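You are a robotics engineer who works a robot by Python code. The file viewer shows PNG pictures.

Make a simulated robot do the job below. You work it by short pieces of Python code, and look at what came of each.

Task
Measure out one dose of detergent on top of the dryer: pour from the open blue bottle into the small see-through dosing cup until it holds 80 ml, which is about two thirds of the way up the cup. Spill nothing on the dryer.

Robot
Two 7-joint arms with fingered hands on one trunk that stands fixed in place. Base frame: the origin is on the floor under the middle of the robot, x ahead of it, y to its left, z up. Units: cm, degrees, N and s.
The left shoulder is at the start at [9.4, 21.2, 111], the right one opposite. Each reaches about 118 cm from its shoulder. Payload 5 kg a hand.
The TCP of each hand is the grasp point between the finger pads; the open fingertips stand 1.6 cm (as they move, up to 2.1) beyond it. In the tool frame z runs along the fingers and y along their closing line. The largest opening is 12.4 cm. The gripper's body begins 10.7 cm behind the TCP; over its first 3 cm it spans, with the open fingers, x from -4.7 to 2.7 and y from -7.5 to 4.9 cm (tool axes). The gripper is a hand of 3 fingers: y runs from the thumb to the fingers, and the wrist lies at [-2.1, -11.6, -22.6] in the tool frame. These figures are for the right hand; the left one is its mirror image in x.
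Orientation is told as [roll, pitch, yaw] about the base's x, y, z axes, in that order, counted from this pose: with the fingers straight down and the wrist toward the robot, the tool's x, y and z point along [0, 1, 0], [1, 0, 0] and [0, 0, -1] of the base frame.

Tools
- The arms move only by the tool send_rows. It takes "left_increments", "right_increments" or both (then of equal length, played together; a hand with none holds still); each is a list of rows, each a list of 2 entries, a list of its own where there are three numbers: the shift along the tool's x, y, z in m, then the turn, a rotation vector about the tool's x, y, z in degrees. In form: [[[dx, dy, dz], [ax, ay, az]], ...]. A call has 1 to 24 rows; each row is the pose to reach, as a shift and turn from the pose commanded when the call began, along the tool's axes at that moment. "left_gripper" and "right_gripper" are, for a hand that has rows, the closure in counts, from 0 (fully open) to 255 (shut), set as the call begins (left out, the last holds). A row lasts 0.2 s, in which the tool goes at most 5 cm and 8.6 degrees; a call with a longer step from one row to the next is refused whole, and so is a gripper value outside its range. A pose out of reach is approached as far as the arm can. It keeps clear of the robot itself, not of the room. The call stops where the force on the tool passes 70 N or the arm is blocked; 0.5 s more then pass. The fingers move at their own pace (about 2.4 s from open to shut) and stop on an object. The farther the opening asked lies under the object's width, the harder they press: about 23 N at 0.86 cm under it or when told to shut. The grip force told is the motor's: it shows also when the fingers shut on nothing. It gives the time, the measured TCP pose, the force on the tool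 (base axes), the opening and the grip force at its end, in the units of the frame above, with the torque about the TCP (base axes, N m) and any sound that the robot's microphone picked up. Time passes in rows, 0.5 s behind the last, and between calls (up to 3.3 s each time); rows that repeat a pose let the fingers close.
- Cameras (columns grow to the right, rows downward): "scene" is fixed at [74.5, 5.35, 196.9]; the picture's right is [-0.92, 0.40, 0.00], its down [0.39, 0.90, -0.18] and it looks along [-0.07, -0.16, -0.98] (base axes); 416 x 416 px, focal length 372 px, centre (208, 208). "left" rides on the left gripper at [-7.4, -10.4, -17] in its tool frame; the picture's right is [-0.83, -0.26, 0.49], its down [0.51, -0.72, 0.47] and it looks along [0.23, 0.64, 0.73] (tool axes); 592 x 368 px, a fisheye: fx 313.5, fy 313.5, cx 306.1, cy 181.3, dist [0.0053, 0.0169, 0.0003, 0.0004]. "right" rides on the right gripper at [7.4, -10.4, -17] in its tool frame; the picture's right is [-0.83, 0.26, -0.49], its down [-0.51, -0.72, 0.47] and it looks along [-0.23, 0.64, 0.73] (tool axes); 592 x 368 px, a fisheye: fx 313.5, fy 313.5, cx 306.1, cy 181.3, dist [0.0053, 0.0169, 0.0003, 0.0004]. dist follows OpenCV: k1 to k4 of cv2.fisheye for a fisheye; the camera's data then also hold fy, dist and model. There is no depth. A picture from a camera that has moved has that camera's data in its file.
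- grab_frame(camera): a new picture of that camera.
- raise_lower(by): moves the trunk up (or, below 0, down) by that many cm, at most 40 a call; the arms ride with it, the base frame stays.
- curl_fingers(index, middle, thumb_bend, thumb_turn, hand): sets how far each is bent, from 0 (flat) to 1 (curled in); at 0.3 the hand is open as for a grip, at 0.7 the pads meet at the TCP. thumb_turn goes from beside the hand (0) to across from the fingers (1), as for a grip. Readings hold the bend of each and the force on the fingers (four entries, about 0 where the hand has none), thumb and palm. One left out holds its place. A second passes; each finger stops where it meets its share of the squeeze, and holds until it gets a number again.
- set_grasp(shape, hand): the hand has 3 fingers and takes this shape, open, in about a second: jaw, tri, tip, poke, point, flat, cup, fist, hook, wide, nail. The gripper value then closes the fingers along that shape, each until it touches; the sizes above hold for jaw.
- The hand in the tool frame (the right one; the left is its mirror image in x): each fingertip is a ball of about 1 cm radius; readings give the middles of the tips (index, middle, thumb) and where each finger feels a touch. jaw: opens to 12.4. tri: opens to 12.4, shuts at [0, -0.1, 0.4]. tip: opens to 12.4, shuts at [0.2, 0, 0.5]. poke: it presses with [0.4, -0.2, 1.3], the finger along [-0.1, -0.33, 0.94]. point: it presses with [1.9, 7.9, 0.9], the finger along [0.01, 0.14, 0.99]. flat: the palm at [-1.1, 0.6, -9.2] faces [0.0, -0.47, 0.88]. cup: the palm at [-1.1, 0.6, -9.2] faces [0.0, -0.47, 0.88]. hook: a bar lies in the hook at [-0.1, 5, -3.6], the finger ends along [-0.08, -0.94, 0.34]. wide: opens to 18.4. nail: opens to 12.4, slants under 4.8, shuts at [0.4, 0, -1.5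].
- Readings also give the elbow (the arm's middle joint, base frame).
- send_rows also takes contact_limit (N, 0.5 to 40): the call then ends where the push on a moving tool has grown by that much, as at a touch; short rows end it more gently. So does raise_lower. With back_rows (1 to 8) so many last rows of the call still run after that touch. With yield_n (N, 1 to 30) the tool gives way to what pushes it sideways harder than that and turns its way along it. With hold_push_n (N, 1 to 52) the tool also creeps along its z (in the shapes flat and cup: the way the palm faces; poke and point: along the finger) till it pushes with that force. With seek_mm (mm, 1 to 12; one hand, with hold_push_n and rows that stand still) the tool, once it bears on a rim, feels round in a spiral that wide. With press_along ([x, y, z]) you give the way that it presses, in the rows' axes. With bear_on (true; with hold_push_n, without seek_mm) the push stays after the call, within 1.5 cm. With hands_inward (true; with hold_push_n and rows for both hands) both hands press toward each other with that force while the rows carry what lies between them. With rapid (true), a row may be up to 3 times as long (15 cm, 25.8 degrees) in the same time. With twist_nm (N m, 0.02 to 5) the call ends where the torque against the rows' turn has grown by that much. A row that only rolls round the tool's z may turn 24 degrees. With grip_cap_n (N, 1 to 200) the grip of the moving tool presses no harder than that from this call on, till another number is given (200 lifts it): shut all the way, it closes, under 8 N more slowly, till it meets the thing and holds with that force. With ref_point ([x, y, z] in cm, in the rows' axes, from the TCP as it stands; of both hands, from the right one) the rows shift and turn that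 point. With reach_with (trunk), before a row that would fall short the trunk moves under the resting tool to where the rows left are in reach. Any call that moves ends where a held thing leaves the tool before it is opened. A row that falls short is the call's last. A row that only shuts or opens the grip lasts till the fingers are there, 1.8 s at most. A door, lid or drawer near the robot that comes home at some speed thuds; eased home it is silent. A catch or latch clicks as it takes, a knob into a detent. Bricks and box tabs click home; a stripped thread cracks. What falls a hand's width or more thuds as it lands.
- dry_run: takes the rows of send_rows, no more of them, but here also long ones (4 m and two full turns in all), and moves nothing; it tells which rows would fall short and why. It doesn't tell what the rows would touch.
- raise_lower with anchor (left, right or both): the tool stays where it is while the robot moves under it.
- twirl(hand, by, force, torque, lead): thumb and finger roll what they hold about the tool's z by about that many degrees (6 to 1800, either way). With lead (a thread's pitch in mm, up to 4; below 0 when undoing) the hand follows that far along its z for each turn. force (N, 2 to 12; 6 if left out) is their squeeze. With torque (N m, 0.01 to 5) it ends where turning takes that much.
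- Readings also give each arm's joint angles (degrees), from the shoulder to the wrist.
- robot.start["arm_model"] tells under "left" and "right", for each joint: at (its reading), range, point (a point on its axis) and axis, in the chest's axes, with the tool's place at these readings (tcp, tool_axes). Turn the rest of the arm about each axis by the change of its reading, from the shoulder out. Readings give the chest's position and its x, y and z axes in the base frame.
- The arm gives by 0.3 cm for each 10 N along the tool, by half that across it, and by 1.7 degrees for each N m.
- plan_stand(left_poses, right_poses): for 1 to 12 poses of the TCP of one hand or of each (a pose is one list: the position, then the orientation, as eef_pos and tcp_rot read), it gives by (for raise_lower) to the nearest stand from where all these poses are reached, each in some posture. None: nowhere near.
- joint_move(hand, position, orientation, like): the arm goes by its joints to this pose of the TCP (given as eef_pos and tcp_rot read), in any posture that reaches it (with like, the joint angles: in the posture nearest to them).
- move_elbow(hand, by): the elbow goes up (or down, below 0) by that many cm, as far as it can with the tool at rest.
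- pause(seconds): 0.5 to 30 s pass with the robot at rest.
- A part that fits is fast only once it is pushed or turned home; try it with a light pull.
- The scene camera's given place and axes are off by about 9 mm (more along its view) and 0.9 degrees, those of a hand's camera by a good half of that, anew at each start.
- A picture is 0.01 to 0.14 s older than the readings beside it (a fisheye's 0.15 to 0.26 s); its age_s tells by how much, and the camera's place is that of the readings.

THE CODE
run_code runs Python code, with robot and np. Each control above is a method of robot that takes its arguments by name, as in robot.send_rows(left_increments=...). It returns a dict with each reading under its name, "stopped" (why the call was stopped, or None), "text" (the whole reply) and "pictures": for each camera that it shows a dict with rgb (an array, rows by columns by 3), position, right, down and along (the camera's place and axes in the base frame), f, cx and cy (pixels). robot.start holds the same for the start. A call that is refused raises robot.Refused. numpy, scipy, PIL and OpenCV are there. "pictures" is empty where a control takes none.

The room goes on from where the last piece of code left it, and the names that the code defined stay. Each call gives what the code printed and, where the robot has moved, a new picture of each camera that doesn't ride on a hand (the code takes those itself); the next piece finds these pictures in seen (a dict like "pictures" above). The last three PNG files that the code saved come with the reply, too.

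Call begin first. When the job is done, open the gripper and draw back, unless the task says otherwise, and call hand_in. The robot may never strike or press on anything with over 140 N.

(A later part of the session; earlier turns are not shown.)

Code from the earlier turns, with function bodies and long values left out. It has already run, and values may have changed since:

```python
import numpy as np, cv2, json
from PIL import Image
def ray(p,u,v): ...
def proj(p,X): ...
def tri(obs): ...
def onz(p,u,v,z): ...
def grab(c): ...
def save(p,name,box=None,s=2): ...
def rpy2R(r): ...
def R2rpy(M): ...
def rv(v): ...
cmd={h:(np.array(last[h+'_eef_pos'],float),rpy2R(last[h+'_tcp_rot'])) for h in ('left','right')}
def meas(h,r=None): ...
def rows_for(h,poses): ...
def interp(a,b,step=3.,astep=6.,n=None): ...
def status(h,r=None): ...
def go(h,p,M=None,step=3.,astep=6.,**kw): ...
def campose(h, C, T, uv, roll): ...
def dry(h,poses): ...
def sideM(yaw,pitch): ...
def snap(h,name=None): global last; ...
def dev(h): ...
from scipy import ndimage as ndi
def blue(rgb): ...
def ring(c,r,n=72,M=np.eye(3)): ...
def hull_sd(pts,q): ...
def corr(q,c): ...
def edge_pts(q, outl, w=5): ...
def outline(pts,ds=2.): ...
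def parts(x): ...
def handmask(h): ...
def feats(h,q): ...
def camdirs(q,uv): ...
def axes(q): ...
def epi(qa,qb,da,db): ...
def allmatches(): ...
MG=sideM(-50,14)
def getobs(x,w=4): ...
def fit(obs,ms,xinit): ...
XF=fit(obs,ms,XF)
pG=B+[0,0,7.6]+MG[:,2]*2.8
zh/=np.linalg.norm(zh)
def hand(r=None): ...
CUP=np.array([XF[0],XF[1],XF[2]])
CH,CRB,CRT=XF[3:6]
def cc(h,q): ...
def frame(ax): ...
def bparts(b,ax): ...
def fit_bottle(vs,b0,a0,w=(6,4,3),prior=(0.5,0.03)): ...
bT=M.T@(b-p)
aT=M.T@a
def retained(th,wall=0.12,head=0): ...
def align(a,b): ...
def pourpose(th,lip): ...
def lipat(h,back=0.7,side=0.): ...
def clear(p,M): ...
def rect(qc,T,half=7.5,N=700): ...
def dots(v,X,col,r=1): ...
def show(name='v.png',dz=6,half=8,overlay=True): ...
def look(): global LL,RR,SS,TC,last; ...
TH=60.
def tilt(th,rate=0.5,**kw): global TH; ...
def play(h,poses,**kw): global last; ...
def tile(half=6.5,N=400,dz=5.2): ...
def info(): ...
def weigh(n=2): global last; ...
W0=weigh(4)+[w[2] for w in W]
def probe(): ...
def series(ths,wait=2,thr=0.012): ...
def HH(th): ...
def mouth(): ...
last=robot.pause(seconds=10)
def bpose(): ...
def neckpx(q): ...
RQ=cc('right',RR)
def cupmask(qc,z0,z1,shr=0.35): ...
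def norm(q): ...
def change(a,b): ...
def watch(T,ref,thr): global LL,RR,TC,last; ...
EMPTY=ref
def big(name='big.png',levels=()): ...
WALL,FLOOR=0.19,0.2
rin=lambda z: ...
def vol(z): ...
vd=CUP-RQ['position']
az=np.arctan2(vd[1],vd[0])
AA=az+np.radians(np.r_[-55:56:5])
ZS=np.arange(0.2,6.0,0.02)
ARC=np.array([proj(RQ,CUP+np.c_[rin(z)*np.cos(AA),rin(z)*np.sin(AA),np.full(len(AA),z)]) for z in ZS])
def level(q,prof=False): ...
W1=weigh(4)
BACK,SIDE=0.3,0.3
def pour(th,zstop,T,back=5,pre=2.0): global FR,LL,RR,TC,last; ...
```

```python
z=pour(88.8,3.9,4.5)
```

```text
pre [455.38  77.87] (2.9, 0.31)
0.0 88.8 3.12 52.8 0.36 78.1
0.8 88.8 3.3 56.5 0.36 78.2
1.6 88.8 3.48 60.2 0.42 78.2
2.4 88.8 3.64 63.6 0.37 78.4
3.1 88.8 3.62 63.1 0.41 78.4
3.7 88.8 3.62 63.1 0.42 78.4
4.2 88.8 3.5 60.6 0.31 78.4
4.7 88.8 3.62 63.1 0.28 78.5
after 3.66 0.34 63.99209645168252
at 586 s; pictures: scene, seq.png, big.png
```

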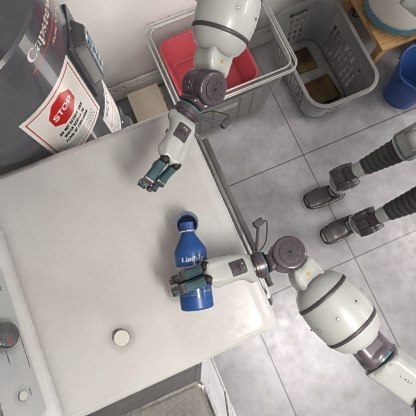

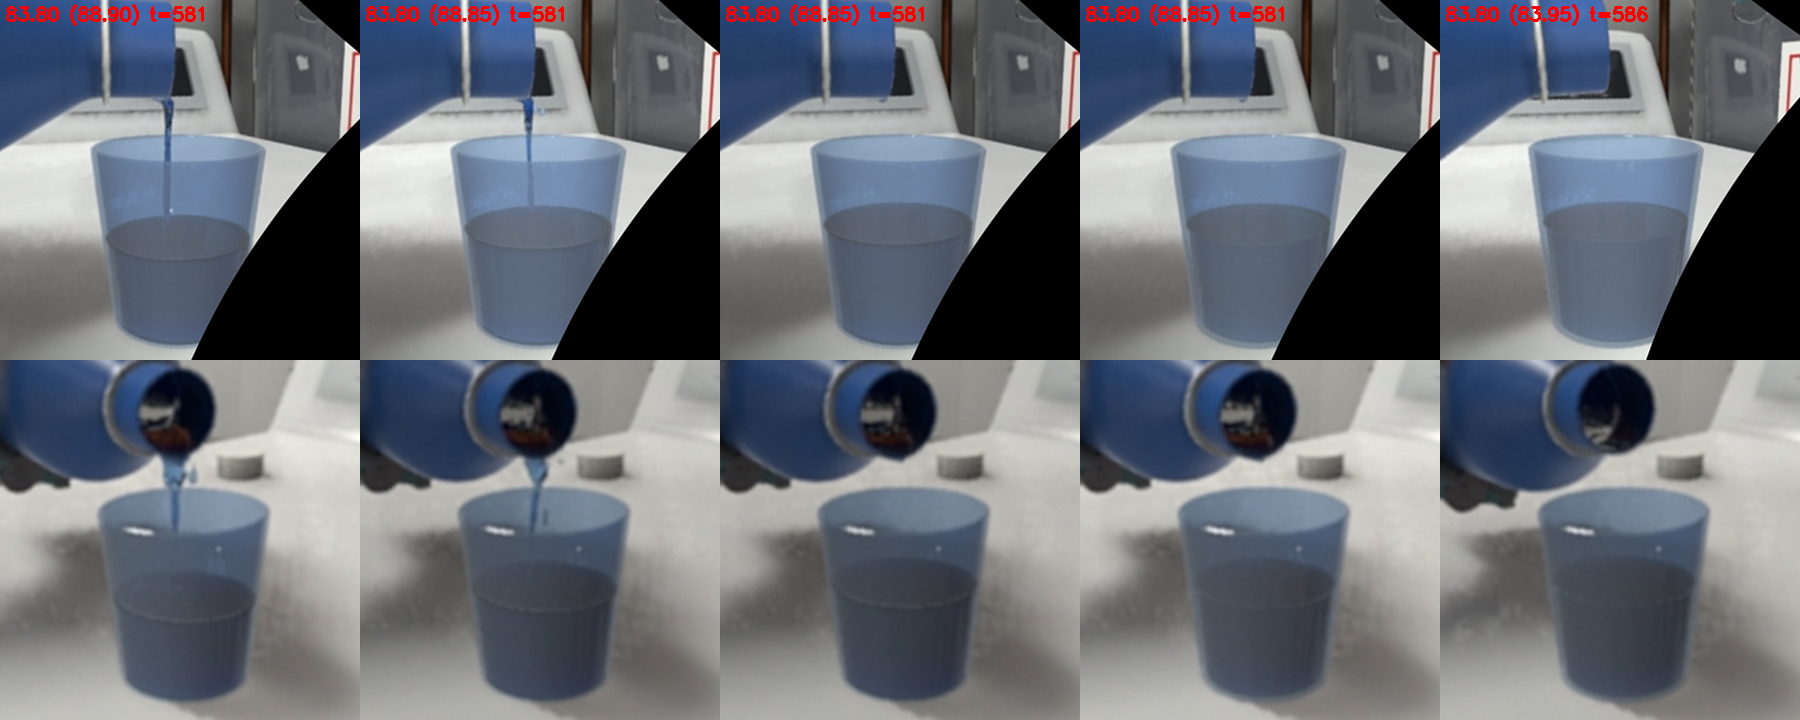

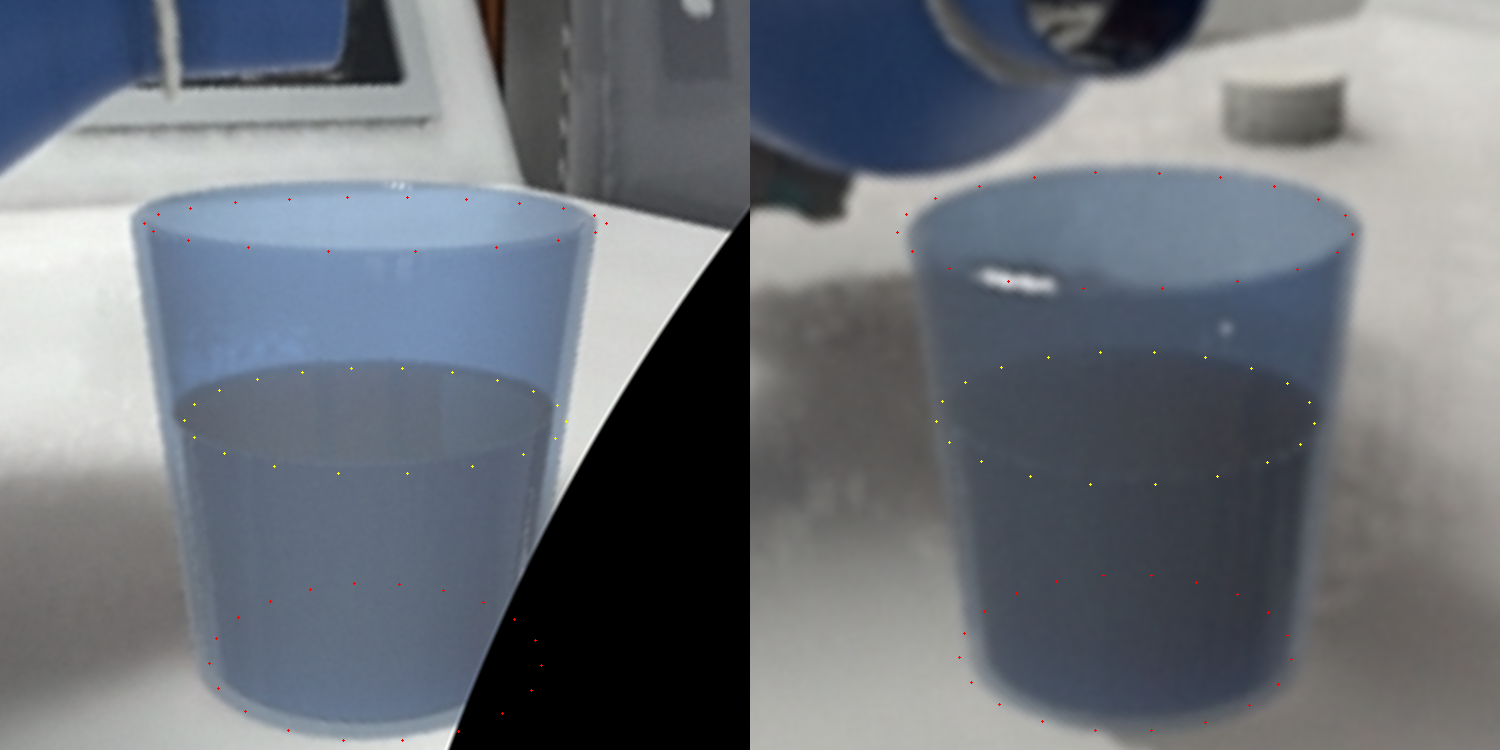

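```python
tilt(78,1.0); robot.pause(seconds=2)
W2=weigh(6); print('poured g',(np.mean(W2)-np.mean(W0))/9.81*1000)
look(); print(level(RR),neckpx(LL),bpose()); big(levels=(level(RR)[0],))
```

```text
weights [-3.23, -3.2, -3.21, -3.22, -3.18, -3.21] mean -3.208
poured g 68.97723411484876
(3.64, 0.34) [454.95  77.6 ] (np.float64(79.84975344575965), array([0.39, 0.09, 8.83]), array([-13.1 ,   0.06,  -5.43]), array([-0.98, -0.03, -0.22]))
at 771 s; pictures: scene, big.png
```

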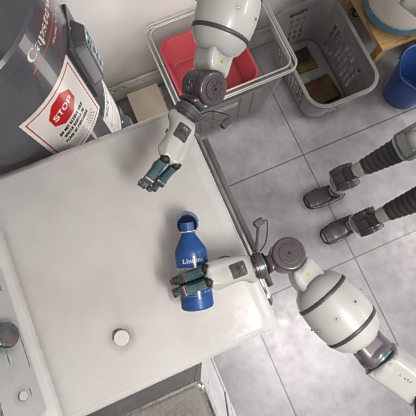

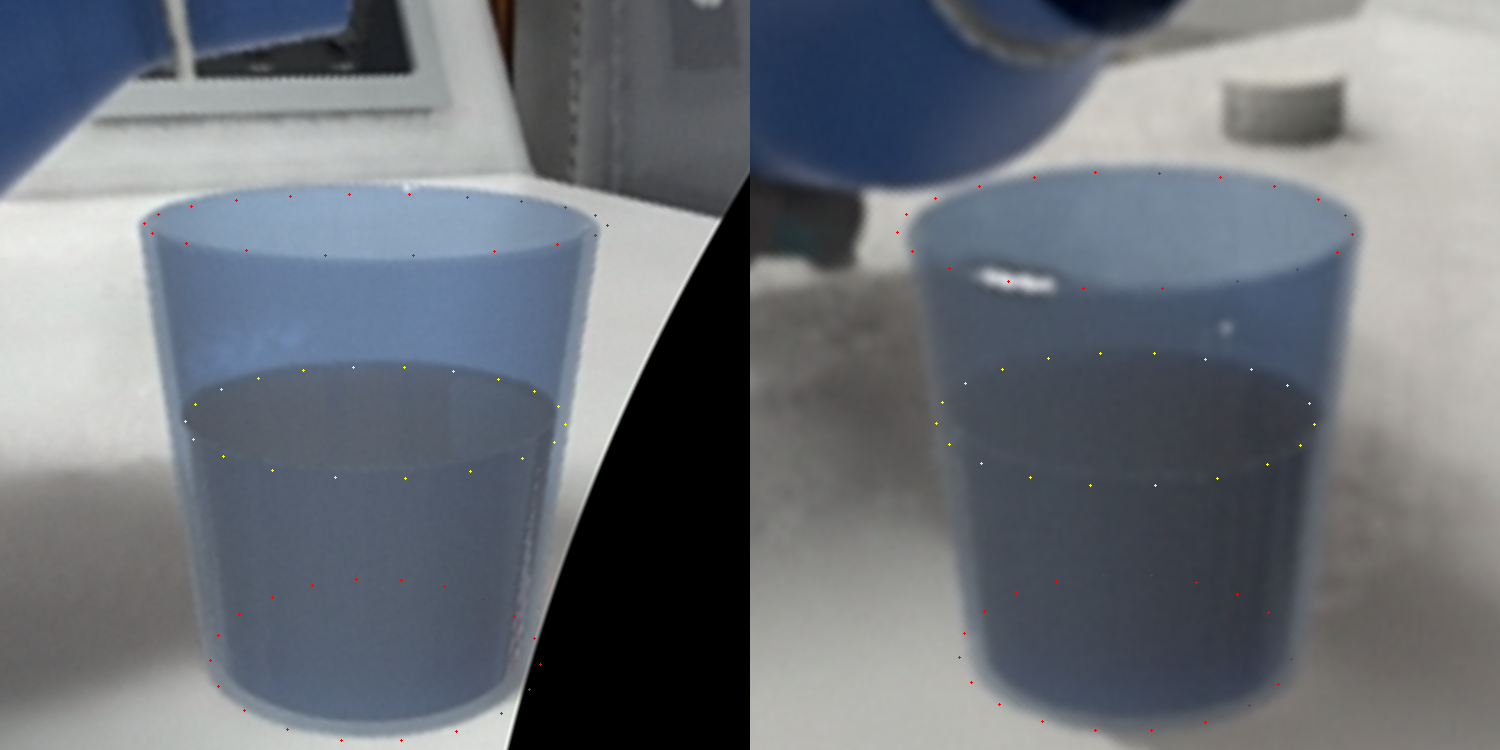

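```python
z=pour(89.65,4.2,3.5,back=6)
```

```text
pre [455.64  78.11] (3.74, 0.33)
0.0 89.65 4.0 71.3 0.32 78.7
0.8 89.65 4.24 76.5 0.41 79.9
after 4.4 0.42 80.07011980878053
at 783 s; pictures: scene, seq.png, big.png
```

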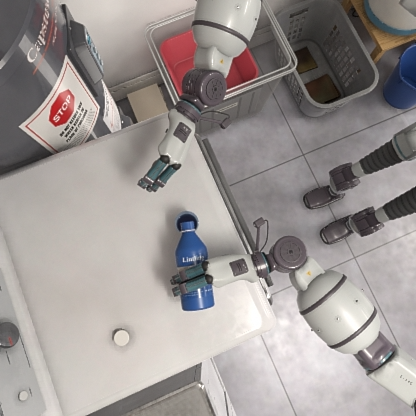

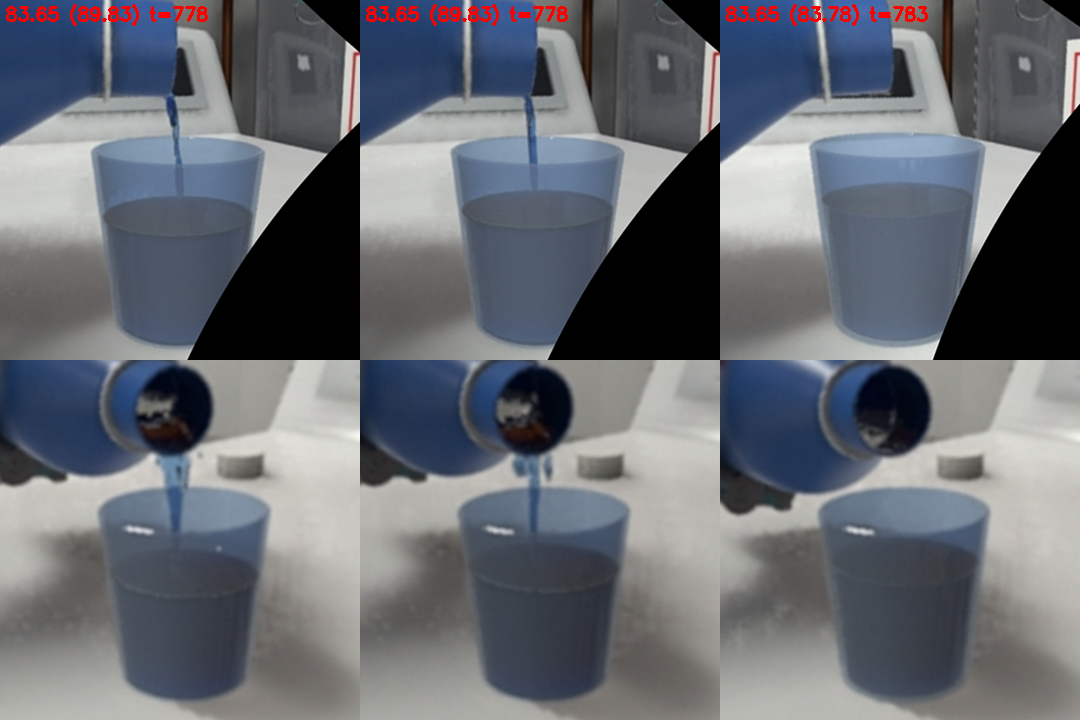

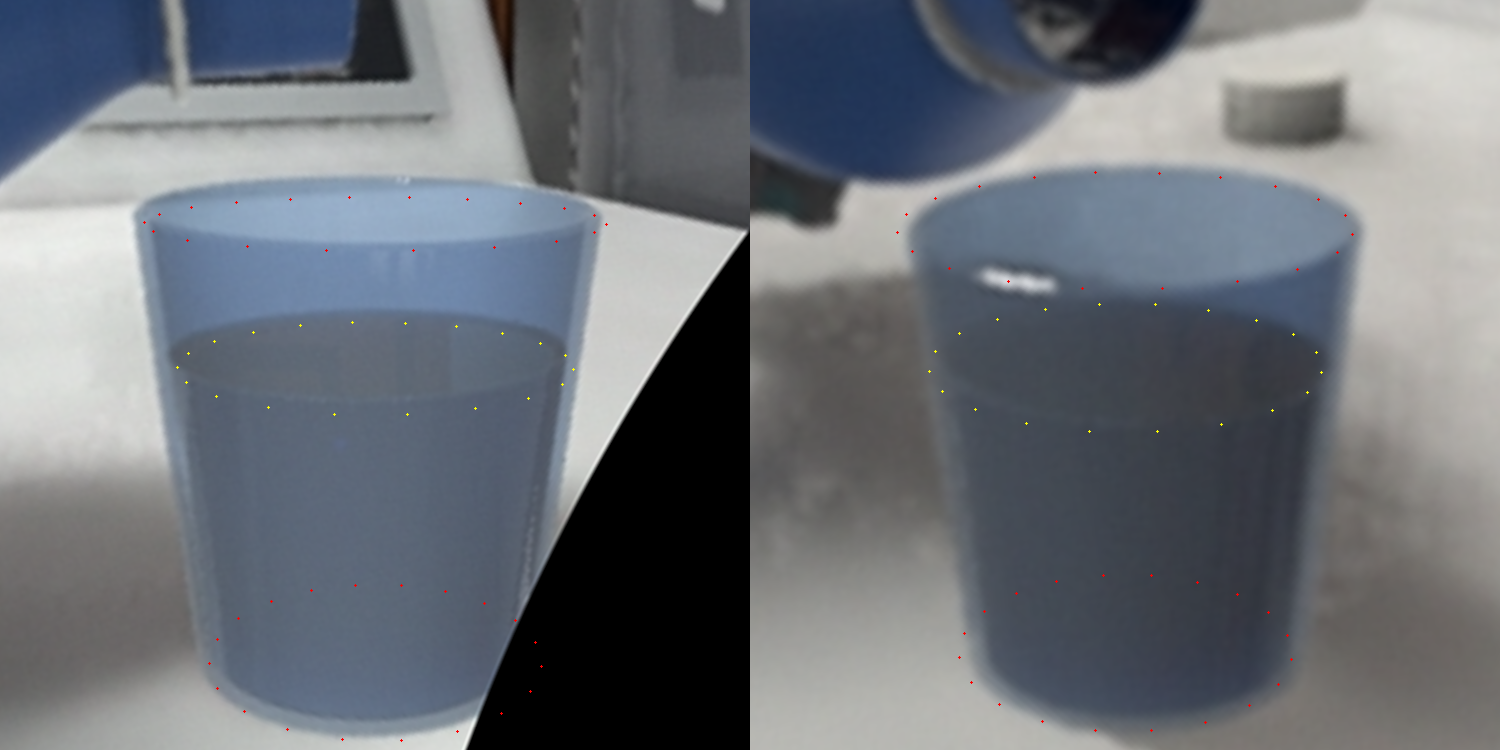

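```python
tilt(76,1.0); robot.pause(seconds=3)
W3=weigh(4); print('poured g',(np.mean(W3)-np.mean(W0))/9.81*1000)
look(); print(level(RR)); big(levels=(level(RR)[0],))
tilt(40,1.5); robot.pause(seconds=2)
path=[pourpose(th,lipat(np.interp(th,[0,30,40],[28,23.5,21]),np.interp(th,[0,40],[13,BACK]),SIDE)) for th in np.arange(38,-1,-2)]
play('left',path); status('left'); hand()
look(); save(LL,'l_a.png'); save(RR,'r_a.png'); print(bpose())
```

```text
weights [-2.99, -3.06, -3.05, -3.02] mean -3.03
poured g 87.15596330275228
(4.38, 0.42)
left t 920.4 pos [79.12, 2.35, 109.62] rot [-76.8, 0.0, 40.0] F [0.8, 0.2, -2.6] T [-0.06, -0.06, -0.04] open 5.47 grip 23.1 
   q [63.6, 39.6, -57.9, 116.0, -8.6, -55.4, 148.0] elbow [33.68, 49.13, 104.41] stopped None
open 5.47 grip 23.1 ff [20.3, 7.8, 0.0, 0.1, 29.0, 0.1] tips [[-0.96, 3.47, 0.44], [1.67, 3.73, 0.49], [0.13, -3.52, 0.2]] F [0.8, 0.2, -2.6] None T [-0.06, -0.06, -0.04] {'left_touch': [[-0.97, 3.85, -1.99], [1.67, 3.14, 0.11], [-0.01, -3.69, -2.08]]}
(np.float64(2.1859443890979025), array([13.15, -1.48, 27.78]), array([-13.01,  -0.27,  -5.84]), array([-0.97, -0.04, -0.23]))
at 921 s; pictures: scene, big.png, l_a.png, r_a.png
```

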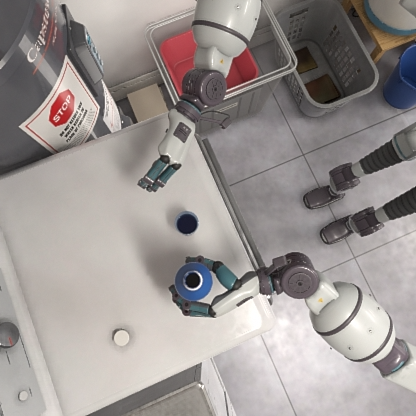

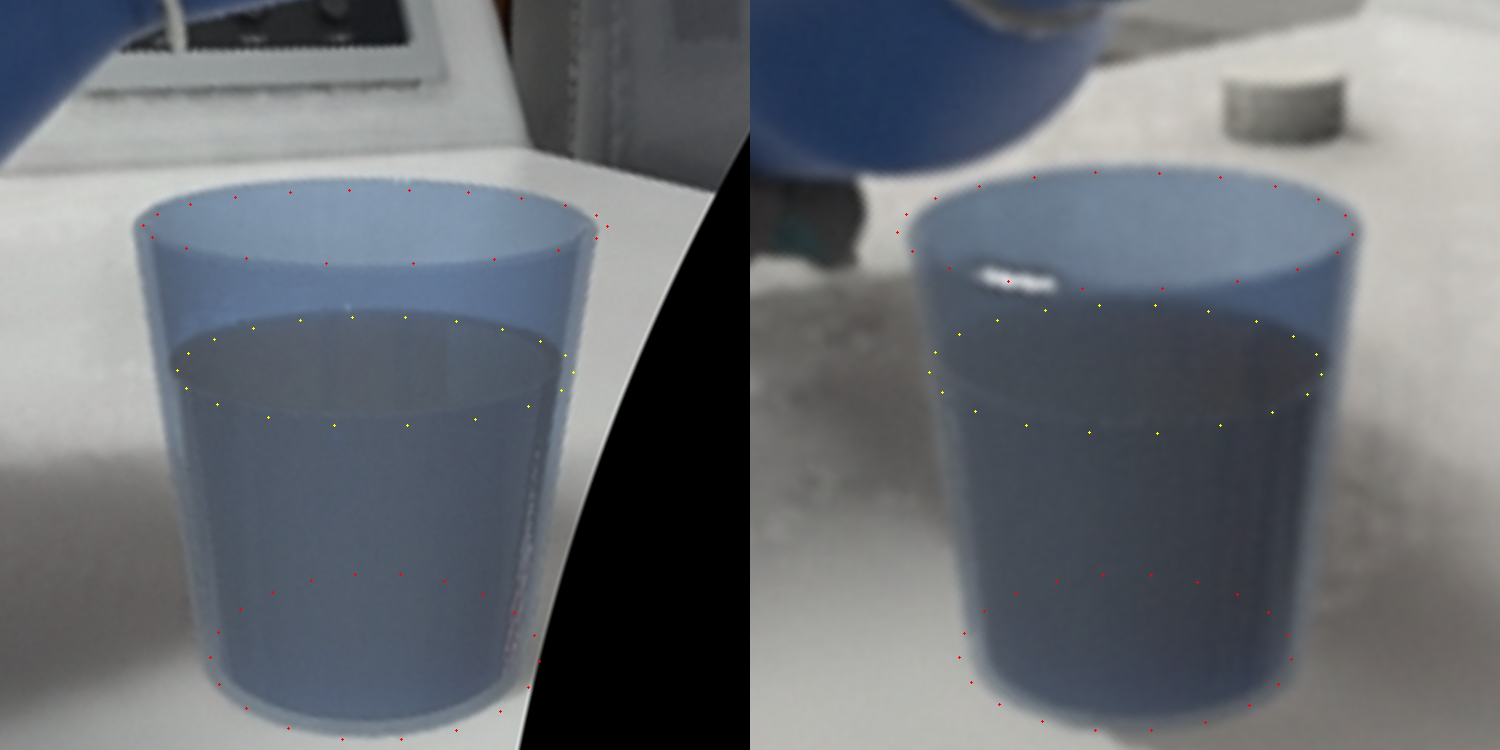

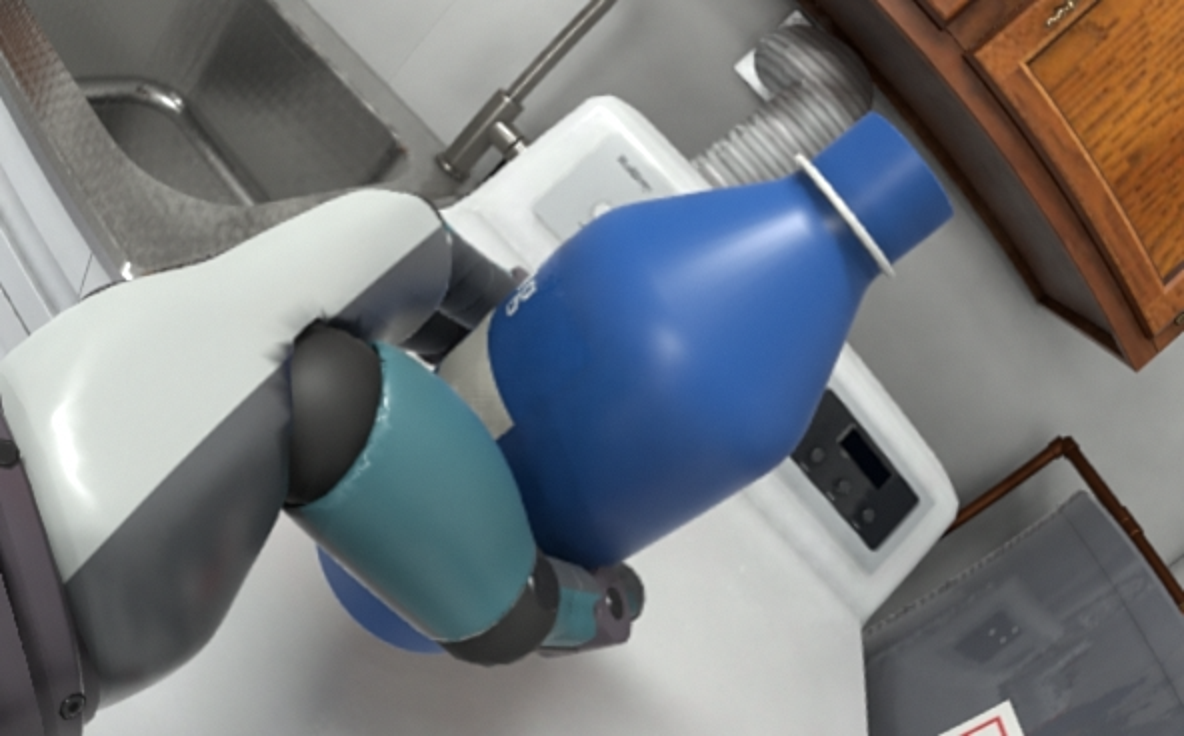

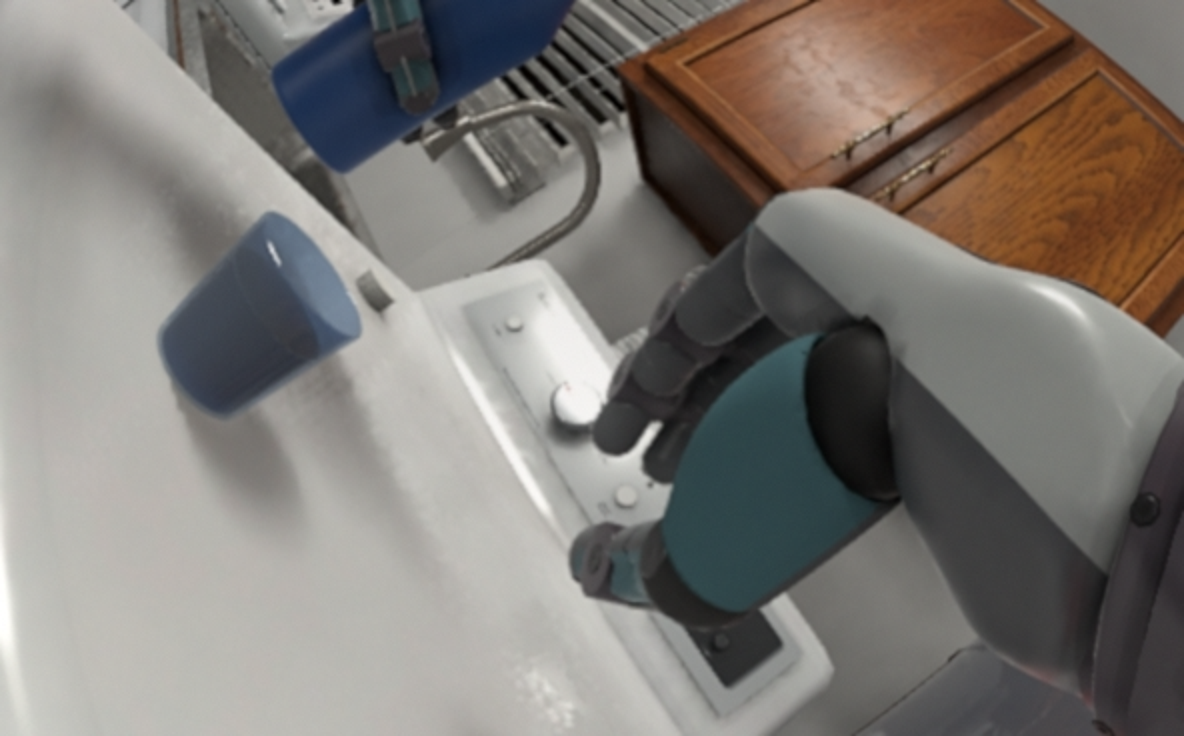

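```python
p,M=TC; b,a,n,e=fit_bottle([('left',LL),('right',RR),('scene',SS)],p+M@bT,M@aT,w=(9,6,3),prior=(0.5,0.06))
bT2=M.T@(b-p); aT2=M.T@a; print(bT2,aT2)
MP=align(MG@aT2,np.array([0,0,1.]))@MG
pP=np.array([XF[6],XF[7],XF[2]])-MP@bT2; print(pP,pG)
go('left',pP+[0,0,6],MP,step=1,astep=1)
last=robot.move_elbow(hand='left',by=3); status('left')
go('left',pP+[0,0,1.2],MP,step=0.5)
look(); print(bpose()); hand()
r=go('left',pP+[0,0,-0.8],MP,step=0.1,contact_limit=3); hand()
last=robot.pause(seconds=3); hand()
look(); print(bpose()); save(RR,'r_a.png'); save(LL,'l_a.png')
```

```text
[ 7.24  0.52 -1.05] [-0.97 -0.04 -0.23]
[ 90.09  -1.43 102.66] [ 90.25  -1.28 102.62]
left t 923.8 pos [89.96, -1.27, 108.53] rot [-76.7, 2.2, 40.0] F [-0.7, -0.5, -1.6] T [-0.08, -0.04, 0.01] open 5.47 grip 23.2 
   q [70.1, 30.2, -58.8, 97.8, -4.9, -48.0, 146.1] elbow [39.24, 42.43, 105.31] stopped None
left t 924.7 pos [90.13, -1.34, 108.54] rot [-76.7, 2.1, 40.0] F [-0.1, -0.1, -3.3] T [-0.05, -0.06, 0.01] open 5.47 grip 22.4 
   q [74.4, 32.1, -65.3, 97.6, -5.5, -48.5, 152.4] elbow [40.43, 43.66, 108.32] stopped None
left t 927.0 pos [89.92, -1.3, 103.79] rot [-76.7, 2.1, 40.0] F [-0.1, -0.1, -3.3] T [-0.06, -0.07, -0.01] open 5.47 grip 23.0 
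   q [66.0, 28.9, -58.1, 95.1, -9.8, -44.8, 147.8] elbow [37.9, 41.44, 102.85] stopped None
(np.float64(3.0940892218865996), array([14.8 , 13.26, 21.98]), array([-13.28,   0.19,  -5.47]), array([-0.98,  0.01, -0.2 ]))
open 5.47 grip 22.9 ff [20.6, 7.5, 0.1, 0.1, 28.7, 0.1] tips [[-0.96, 3.47, 0.44], [1.67, 3.73, 0.49], [0.08, -3.54, 0.26]] F [-0.4, 0.2, -2.7] [-0.38, -0.07, -2.95] T [-0.1, -0.04, 0.0] {'left_touch': [[-1.01, 3.94, -1.99], [1.73, 3.09, 0.12], [0.04, -3.66, -2.04]]}
  >> ["stopped in row 13 (left hand): the force on the tool changed by as much as was asked; the commanded pose now lies on the row's line, as far along as the tool got"]
STOPPED stopped in row 13 (left hand): the force on the tool changed by as much as was asked; the commanded pose now lies on the row's line, as far along as the tool got
left t 930.8 pos [90.1, -1.12, 102.8] rot [-76.6, 2.3, 40.2] F [1.0, -0.1, -1.8] T [-0.07, -0.03, 0.0] open 5.47 grip 23.4 
   q [65.2, 28.6, -58.1, 94.2, -11.0, -43.9, 148.4] elbow [37.05, 41.22, 102.44] stopped stopped in row 13 (left hand): the force on the tool changed by as much as was asked; the commanded pose now lies on the row's line, as far along as the tool got
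open 5.47 grip 23.4 ff [20.5, 7.4, 0.0, 0.0, 28.4, 0.0] tips [[-0.96, 3.47, 0.44], [1.5, 3.69, 0.52], [-0.04, -3.47, 0.31]] F [1.0, -0.1, -1.8] None T [-0.07, -0.03, 0.0] {'left_touch': [[-1.03, 3.82, -1.95], [1.62, 3.13, 0.12], [-0.08, -3.69, -2.04]]}
open 5.47 grip 23.5 ff [20.6, 7.2, 0.0, 0.0, 28.4, 0.0] tips [[-0.96, 3.47, 0.44], [1.5, 3.69, 0.52], [-0.04, -3.47, 0.31]] F [0.1, -0.2, -2.0] [0.06, -0.15, -3.05] T [-0.03, -0.08, -0.02] {'left_touch': [[-1.03, 3.89, -2.01], [1.59, 3.19, 0.13], [0.02, -3.73, -2.05]]}
(np.float64(3.4980388440748156), array([14.73, 13.25, 20.89]), array([-13.13,  -0.05,  -5.41]), array([-0.98,  0.01, -0.19]))
at 934 s; pictures: scene, r_a.png, l_a.png
```

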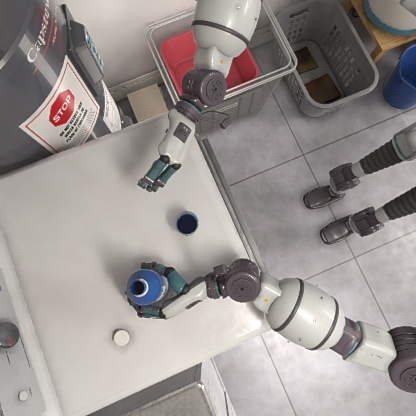

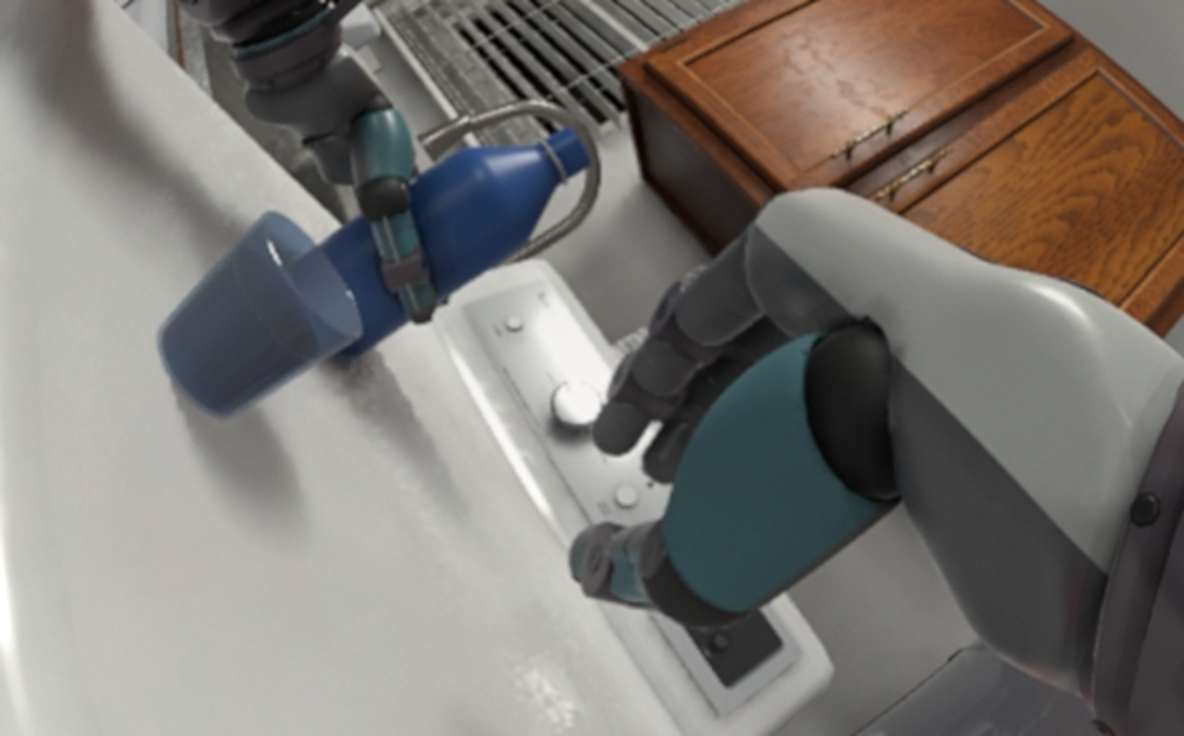

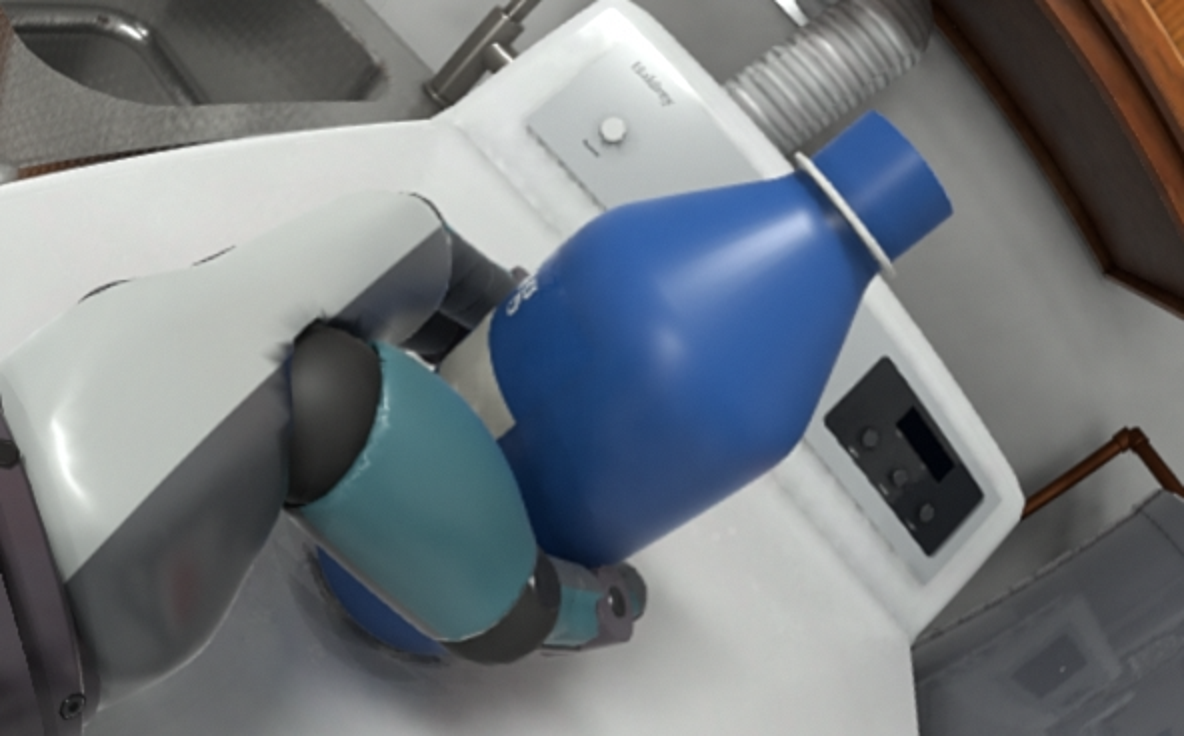

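```python
p,M=TC; b,a,n,e=fit_bottle([('left',LL),('scene',SS)],p+M@bT2,M@aT2,w=(6,4,3),prior=(0.5,0.06)); print(b,a,np.degrees(np.arccos(a[2])),e)
for i in range(5):
    play('left',[(cmd['left'][0]+[0,0,-0.1],MP)]); last=robot.pause(seconds=2); print(last['left_eef_pos'],last['left_mean force'],last['left_ft_torque'])
    if last['left_mean force'][2]>-0.8: break
look(); p,M=TC; b,a,n,e=fit_bottle([('left',LL),('scene',SS)],p+M@bT2,M@aT2,w=(6,4,3),prior=(0.5,0.06)); print(b,a,np.degrees(np.arccos(a[2])),e)
```

```text
[88.13  0.8  95.98] [0.02 0.01 1.  ] 1.1831188390810707 0.4937730217352887
[90.0, -1.19, 102.78] [-0.5, -0.73, 2.37] [-0.06, -0.1, -0.03]
[88.03  0.86 95.98] [0.01 0.02 1.  ] 0.9956512971483192 0.4264208333858901
at 937 s; pictures: scene
```

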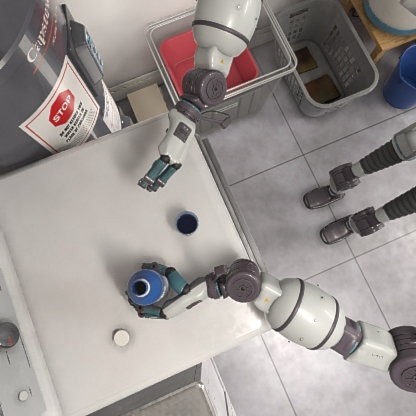

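```python
for g in (140,125,100,50,0):
    play('left',[cmd['left']]*4,left_gripper=g); hand()
look(); save(LL,'l_a.png'); save(SS,'s_a.png',(110,240,240,340),8)
```

```text
open 5.55 grip 0.0 ff [3.0, 1.1, 0.0, 0.0, 4.9, 0.0] tips [[-0.98, 3.66, 0.47], [1.53, 3.84, 0.57], [0.13, -3.8, 0.33]] F [-0.9, 1.2, -0.4] [-0.76, -0.06, -0.25] T [-0.03, 0.02, 0.02] {'left_touch': [[-1.09, 3.82, -1.97], [1.74, 3.11, 0.03], [-0.07, -3.8, -2.27]]}
open 6.05 grip 0.1 ff [0.1, 0.0, 0.0, 0.0, 0.7, 0.1] tips [[-0.86, 3.82, 0.54], [1.51, 4.0, 0.51], [0.16, -4.02, 0.22]] F [-0.7, -0.4, -0.3] [-0.57, -0.33, -0.04] T [0.01, -0.02, 0.03] {'left_touch': [None, None, [-0.16, -3.94, -2.22]]}
open 7.34 grip 0.1 ff [0.0, 0.0, 0.0, 0.0, 0.1, 0.0] tips [[-0.91, 4.63, 0.54], [1.52, 4.67, 0.48], [0.1, -4.88, 0.32]] F [-0.1, 0.4, -0.3] [0.0, -0.28, -0.01] T [-0.01, 0.0, 0.0] {}
open 9.83 grip 0.1 ff [0.0, 0.1, 0.0, 0.1, 0.1, 0.0] tips [[-0.91, 5.91, 0.52], [1.48, 5.9, 0.61], [-0.03, -6.11, 0.29]] F [-0.1, -0.4, -0.6] [0.08, 0.07, -0.06] T [0.01, -0.01, -0.02] {}
open 12.17 grip 0.0 ff [0.0, 0.1, 0.0, 0.0, 0.0, 0.1] tips [[-0.83, 7.06, 0.43], [1.61, 7.05, 0.47], [-0.08, -7.23, 0.21]] F [0.6, -0.6, -0.9] [-0.14, 0.13, 0.12] T [0.0, -0.04, 0.01] {}
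at 946 s; pictures: scene, l_a.png, s_a.png
```

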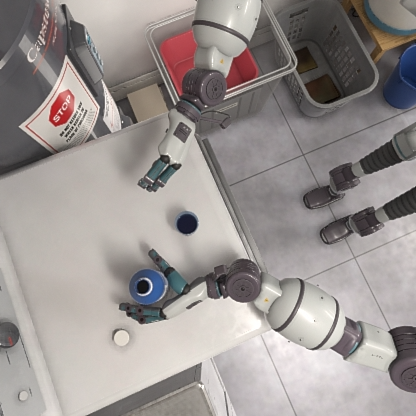

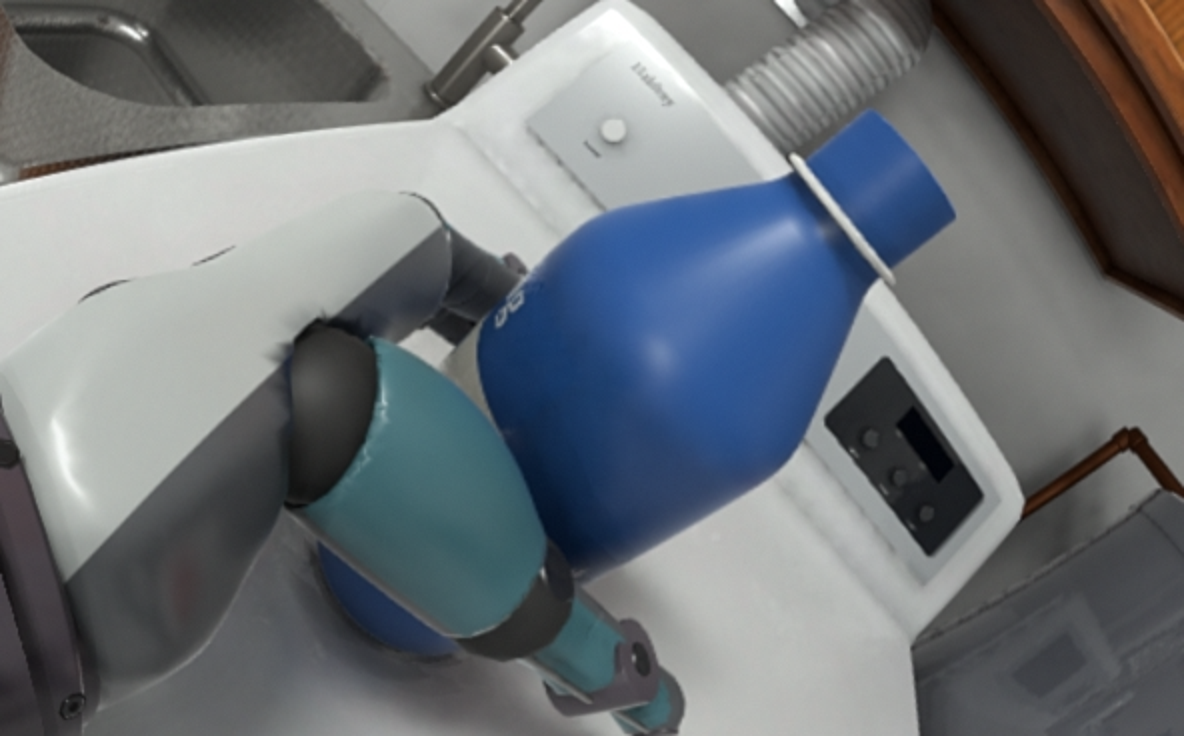

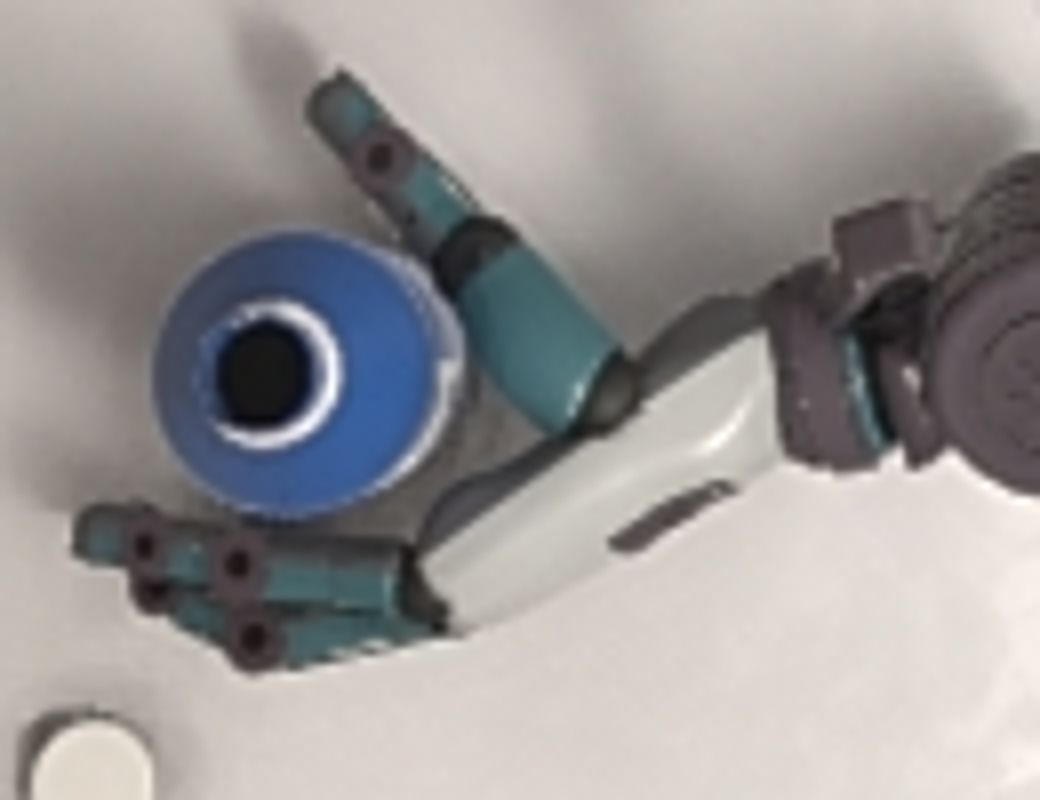

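```python
go('left',cmd['left'][0]-zh*10+[0,0,1],step=0.6)
go('left',cmd['left'][0]-zh*5+[0,0,14],step=1.5)
look(); print('level',level(RR),vol(level(RR)[0])); save(RR,'r_final.png',(0,30,330,300),4)
go('right',cmd['right'][0]+[-5,-3,14],step=1.5,right_gripper=0)
p,M=campose('left',np.array([56,10,124.]),(78,-6,97),(450,190),0); print(p,p+M@[0,9,0],p+M@[0,-8,0])
go('left',p+[-3,2,3],M,step=2,astep=4)
look(); save(LL,'l_final.png',(280,0,592,368),3.5); save(SS,'s_final.png',(80,160,280,370),5)
```

```text
left t 950.1 pos [83.58, 6.6, 103.74] rot [-76.8, 2.2, 40.1] F [0.4, -0.6, -0.6] T [0.01, -0.02, 0.04] open 12.17 grip 0.0 
   q [59.7, 39.7, -55.1, 106.7, -9.3, -44.7, 149.1] elbow [31.61, 49.56, 103.19] stopped None
left t 952.6 pos [80.35, 10.33, 117.77] rot [-76.8, 2.2, 40.1] F [0.2, -0.2, -0.1] T [0.02, 0.0, 0.01] open 12.17 grip 0.1 
   q [68.9, 48.5, -53.3, 118.6, 6.8, -53.2, 144.2] elbow [31.92, 55.18, 110.99] stopped None
level (4.24, 0.26) 76.51861864650122
right t 955.9 pos [72.79, -25.22, 121.58] rot [-34.2, -40.6, 60.7] F [0.2, 0.5, -0.2] T [0.0, 0.03, -0.01] open 12.41 grip 0.1 
   q [-31.2, 107.5, 41.4, 122.0, -34.3, -13.2, 104.7] elbow [19.55, -66.0, 139.78] stopped None
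[ 73.67   9.72 112.11] [ 80.87   5.2  115.05] [ 67.26  13.74 109.5 ]
left t 961.8 pos [70.5, 11.63, 115.01] rot [6.5, -19.2, -32.4] F [-0.3, 0.7, 1.2] T [-0.01, 0.02, -0.02] open 12.17 grip 0.1 
   q [108.5, 58.1, -87.1, 123.7, 48.0, -51.3, 47.0] elbow [33.18, 60.0, 130.8] stopped None
at 962 s; pictures: scene, r_final.png, l_final.png, s_final.png
```

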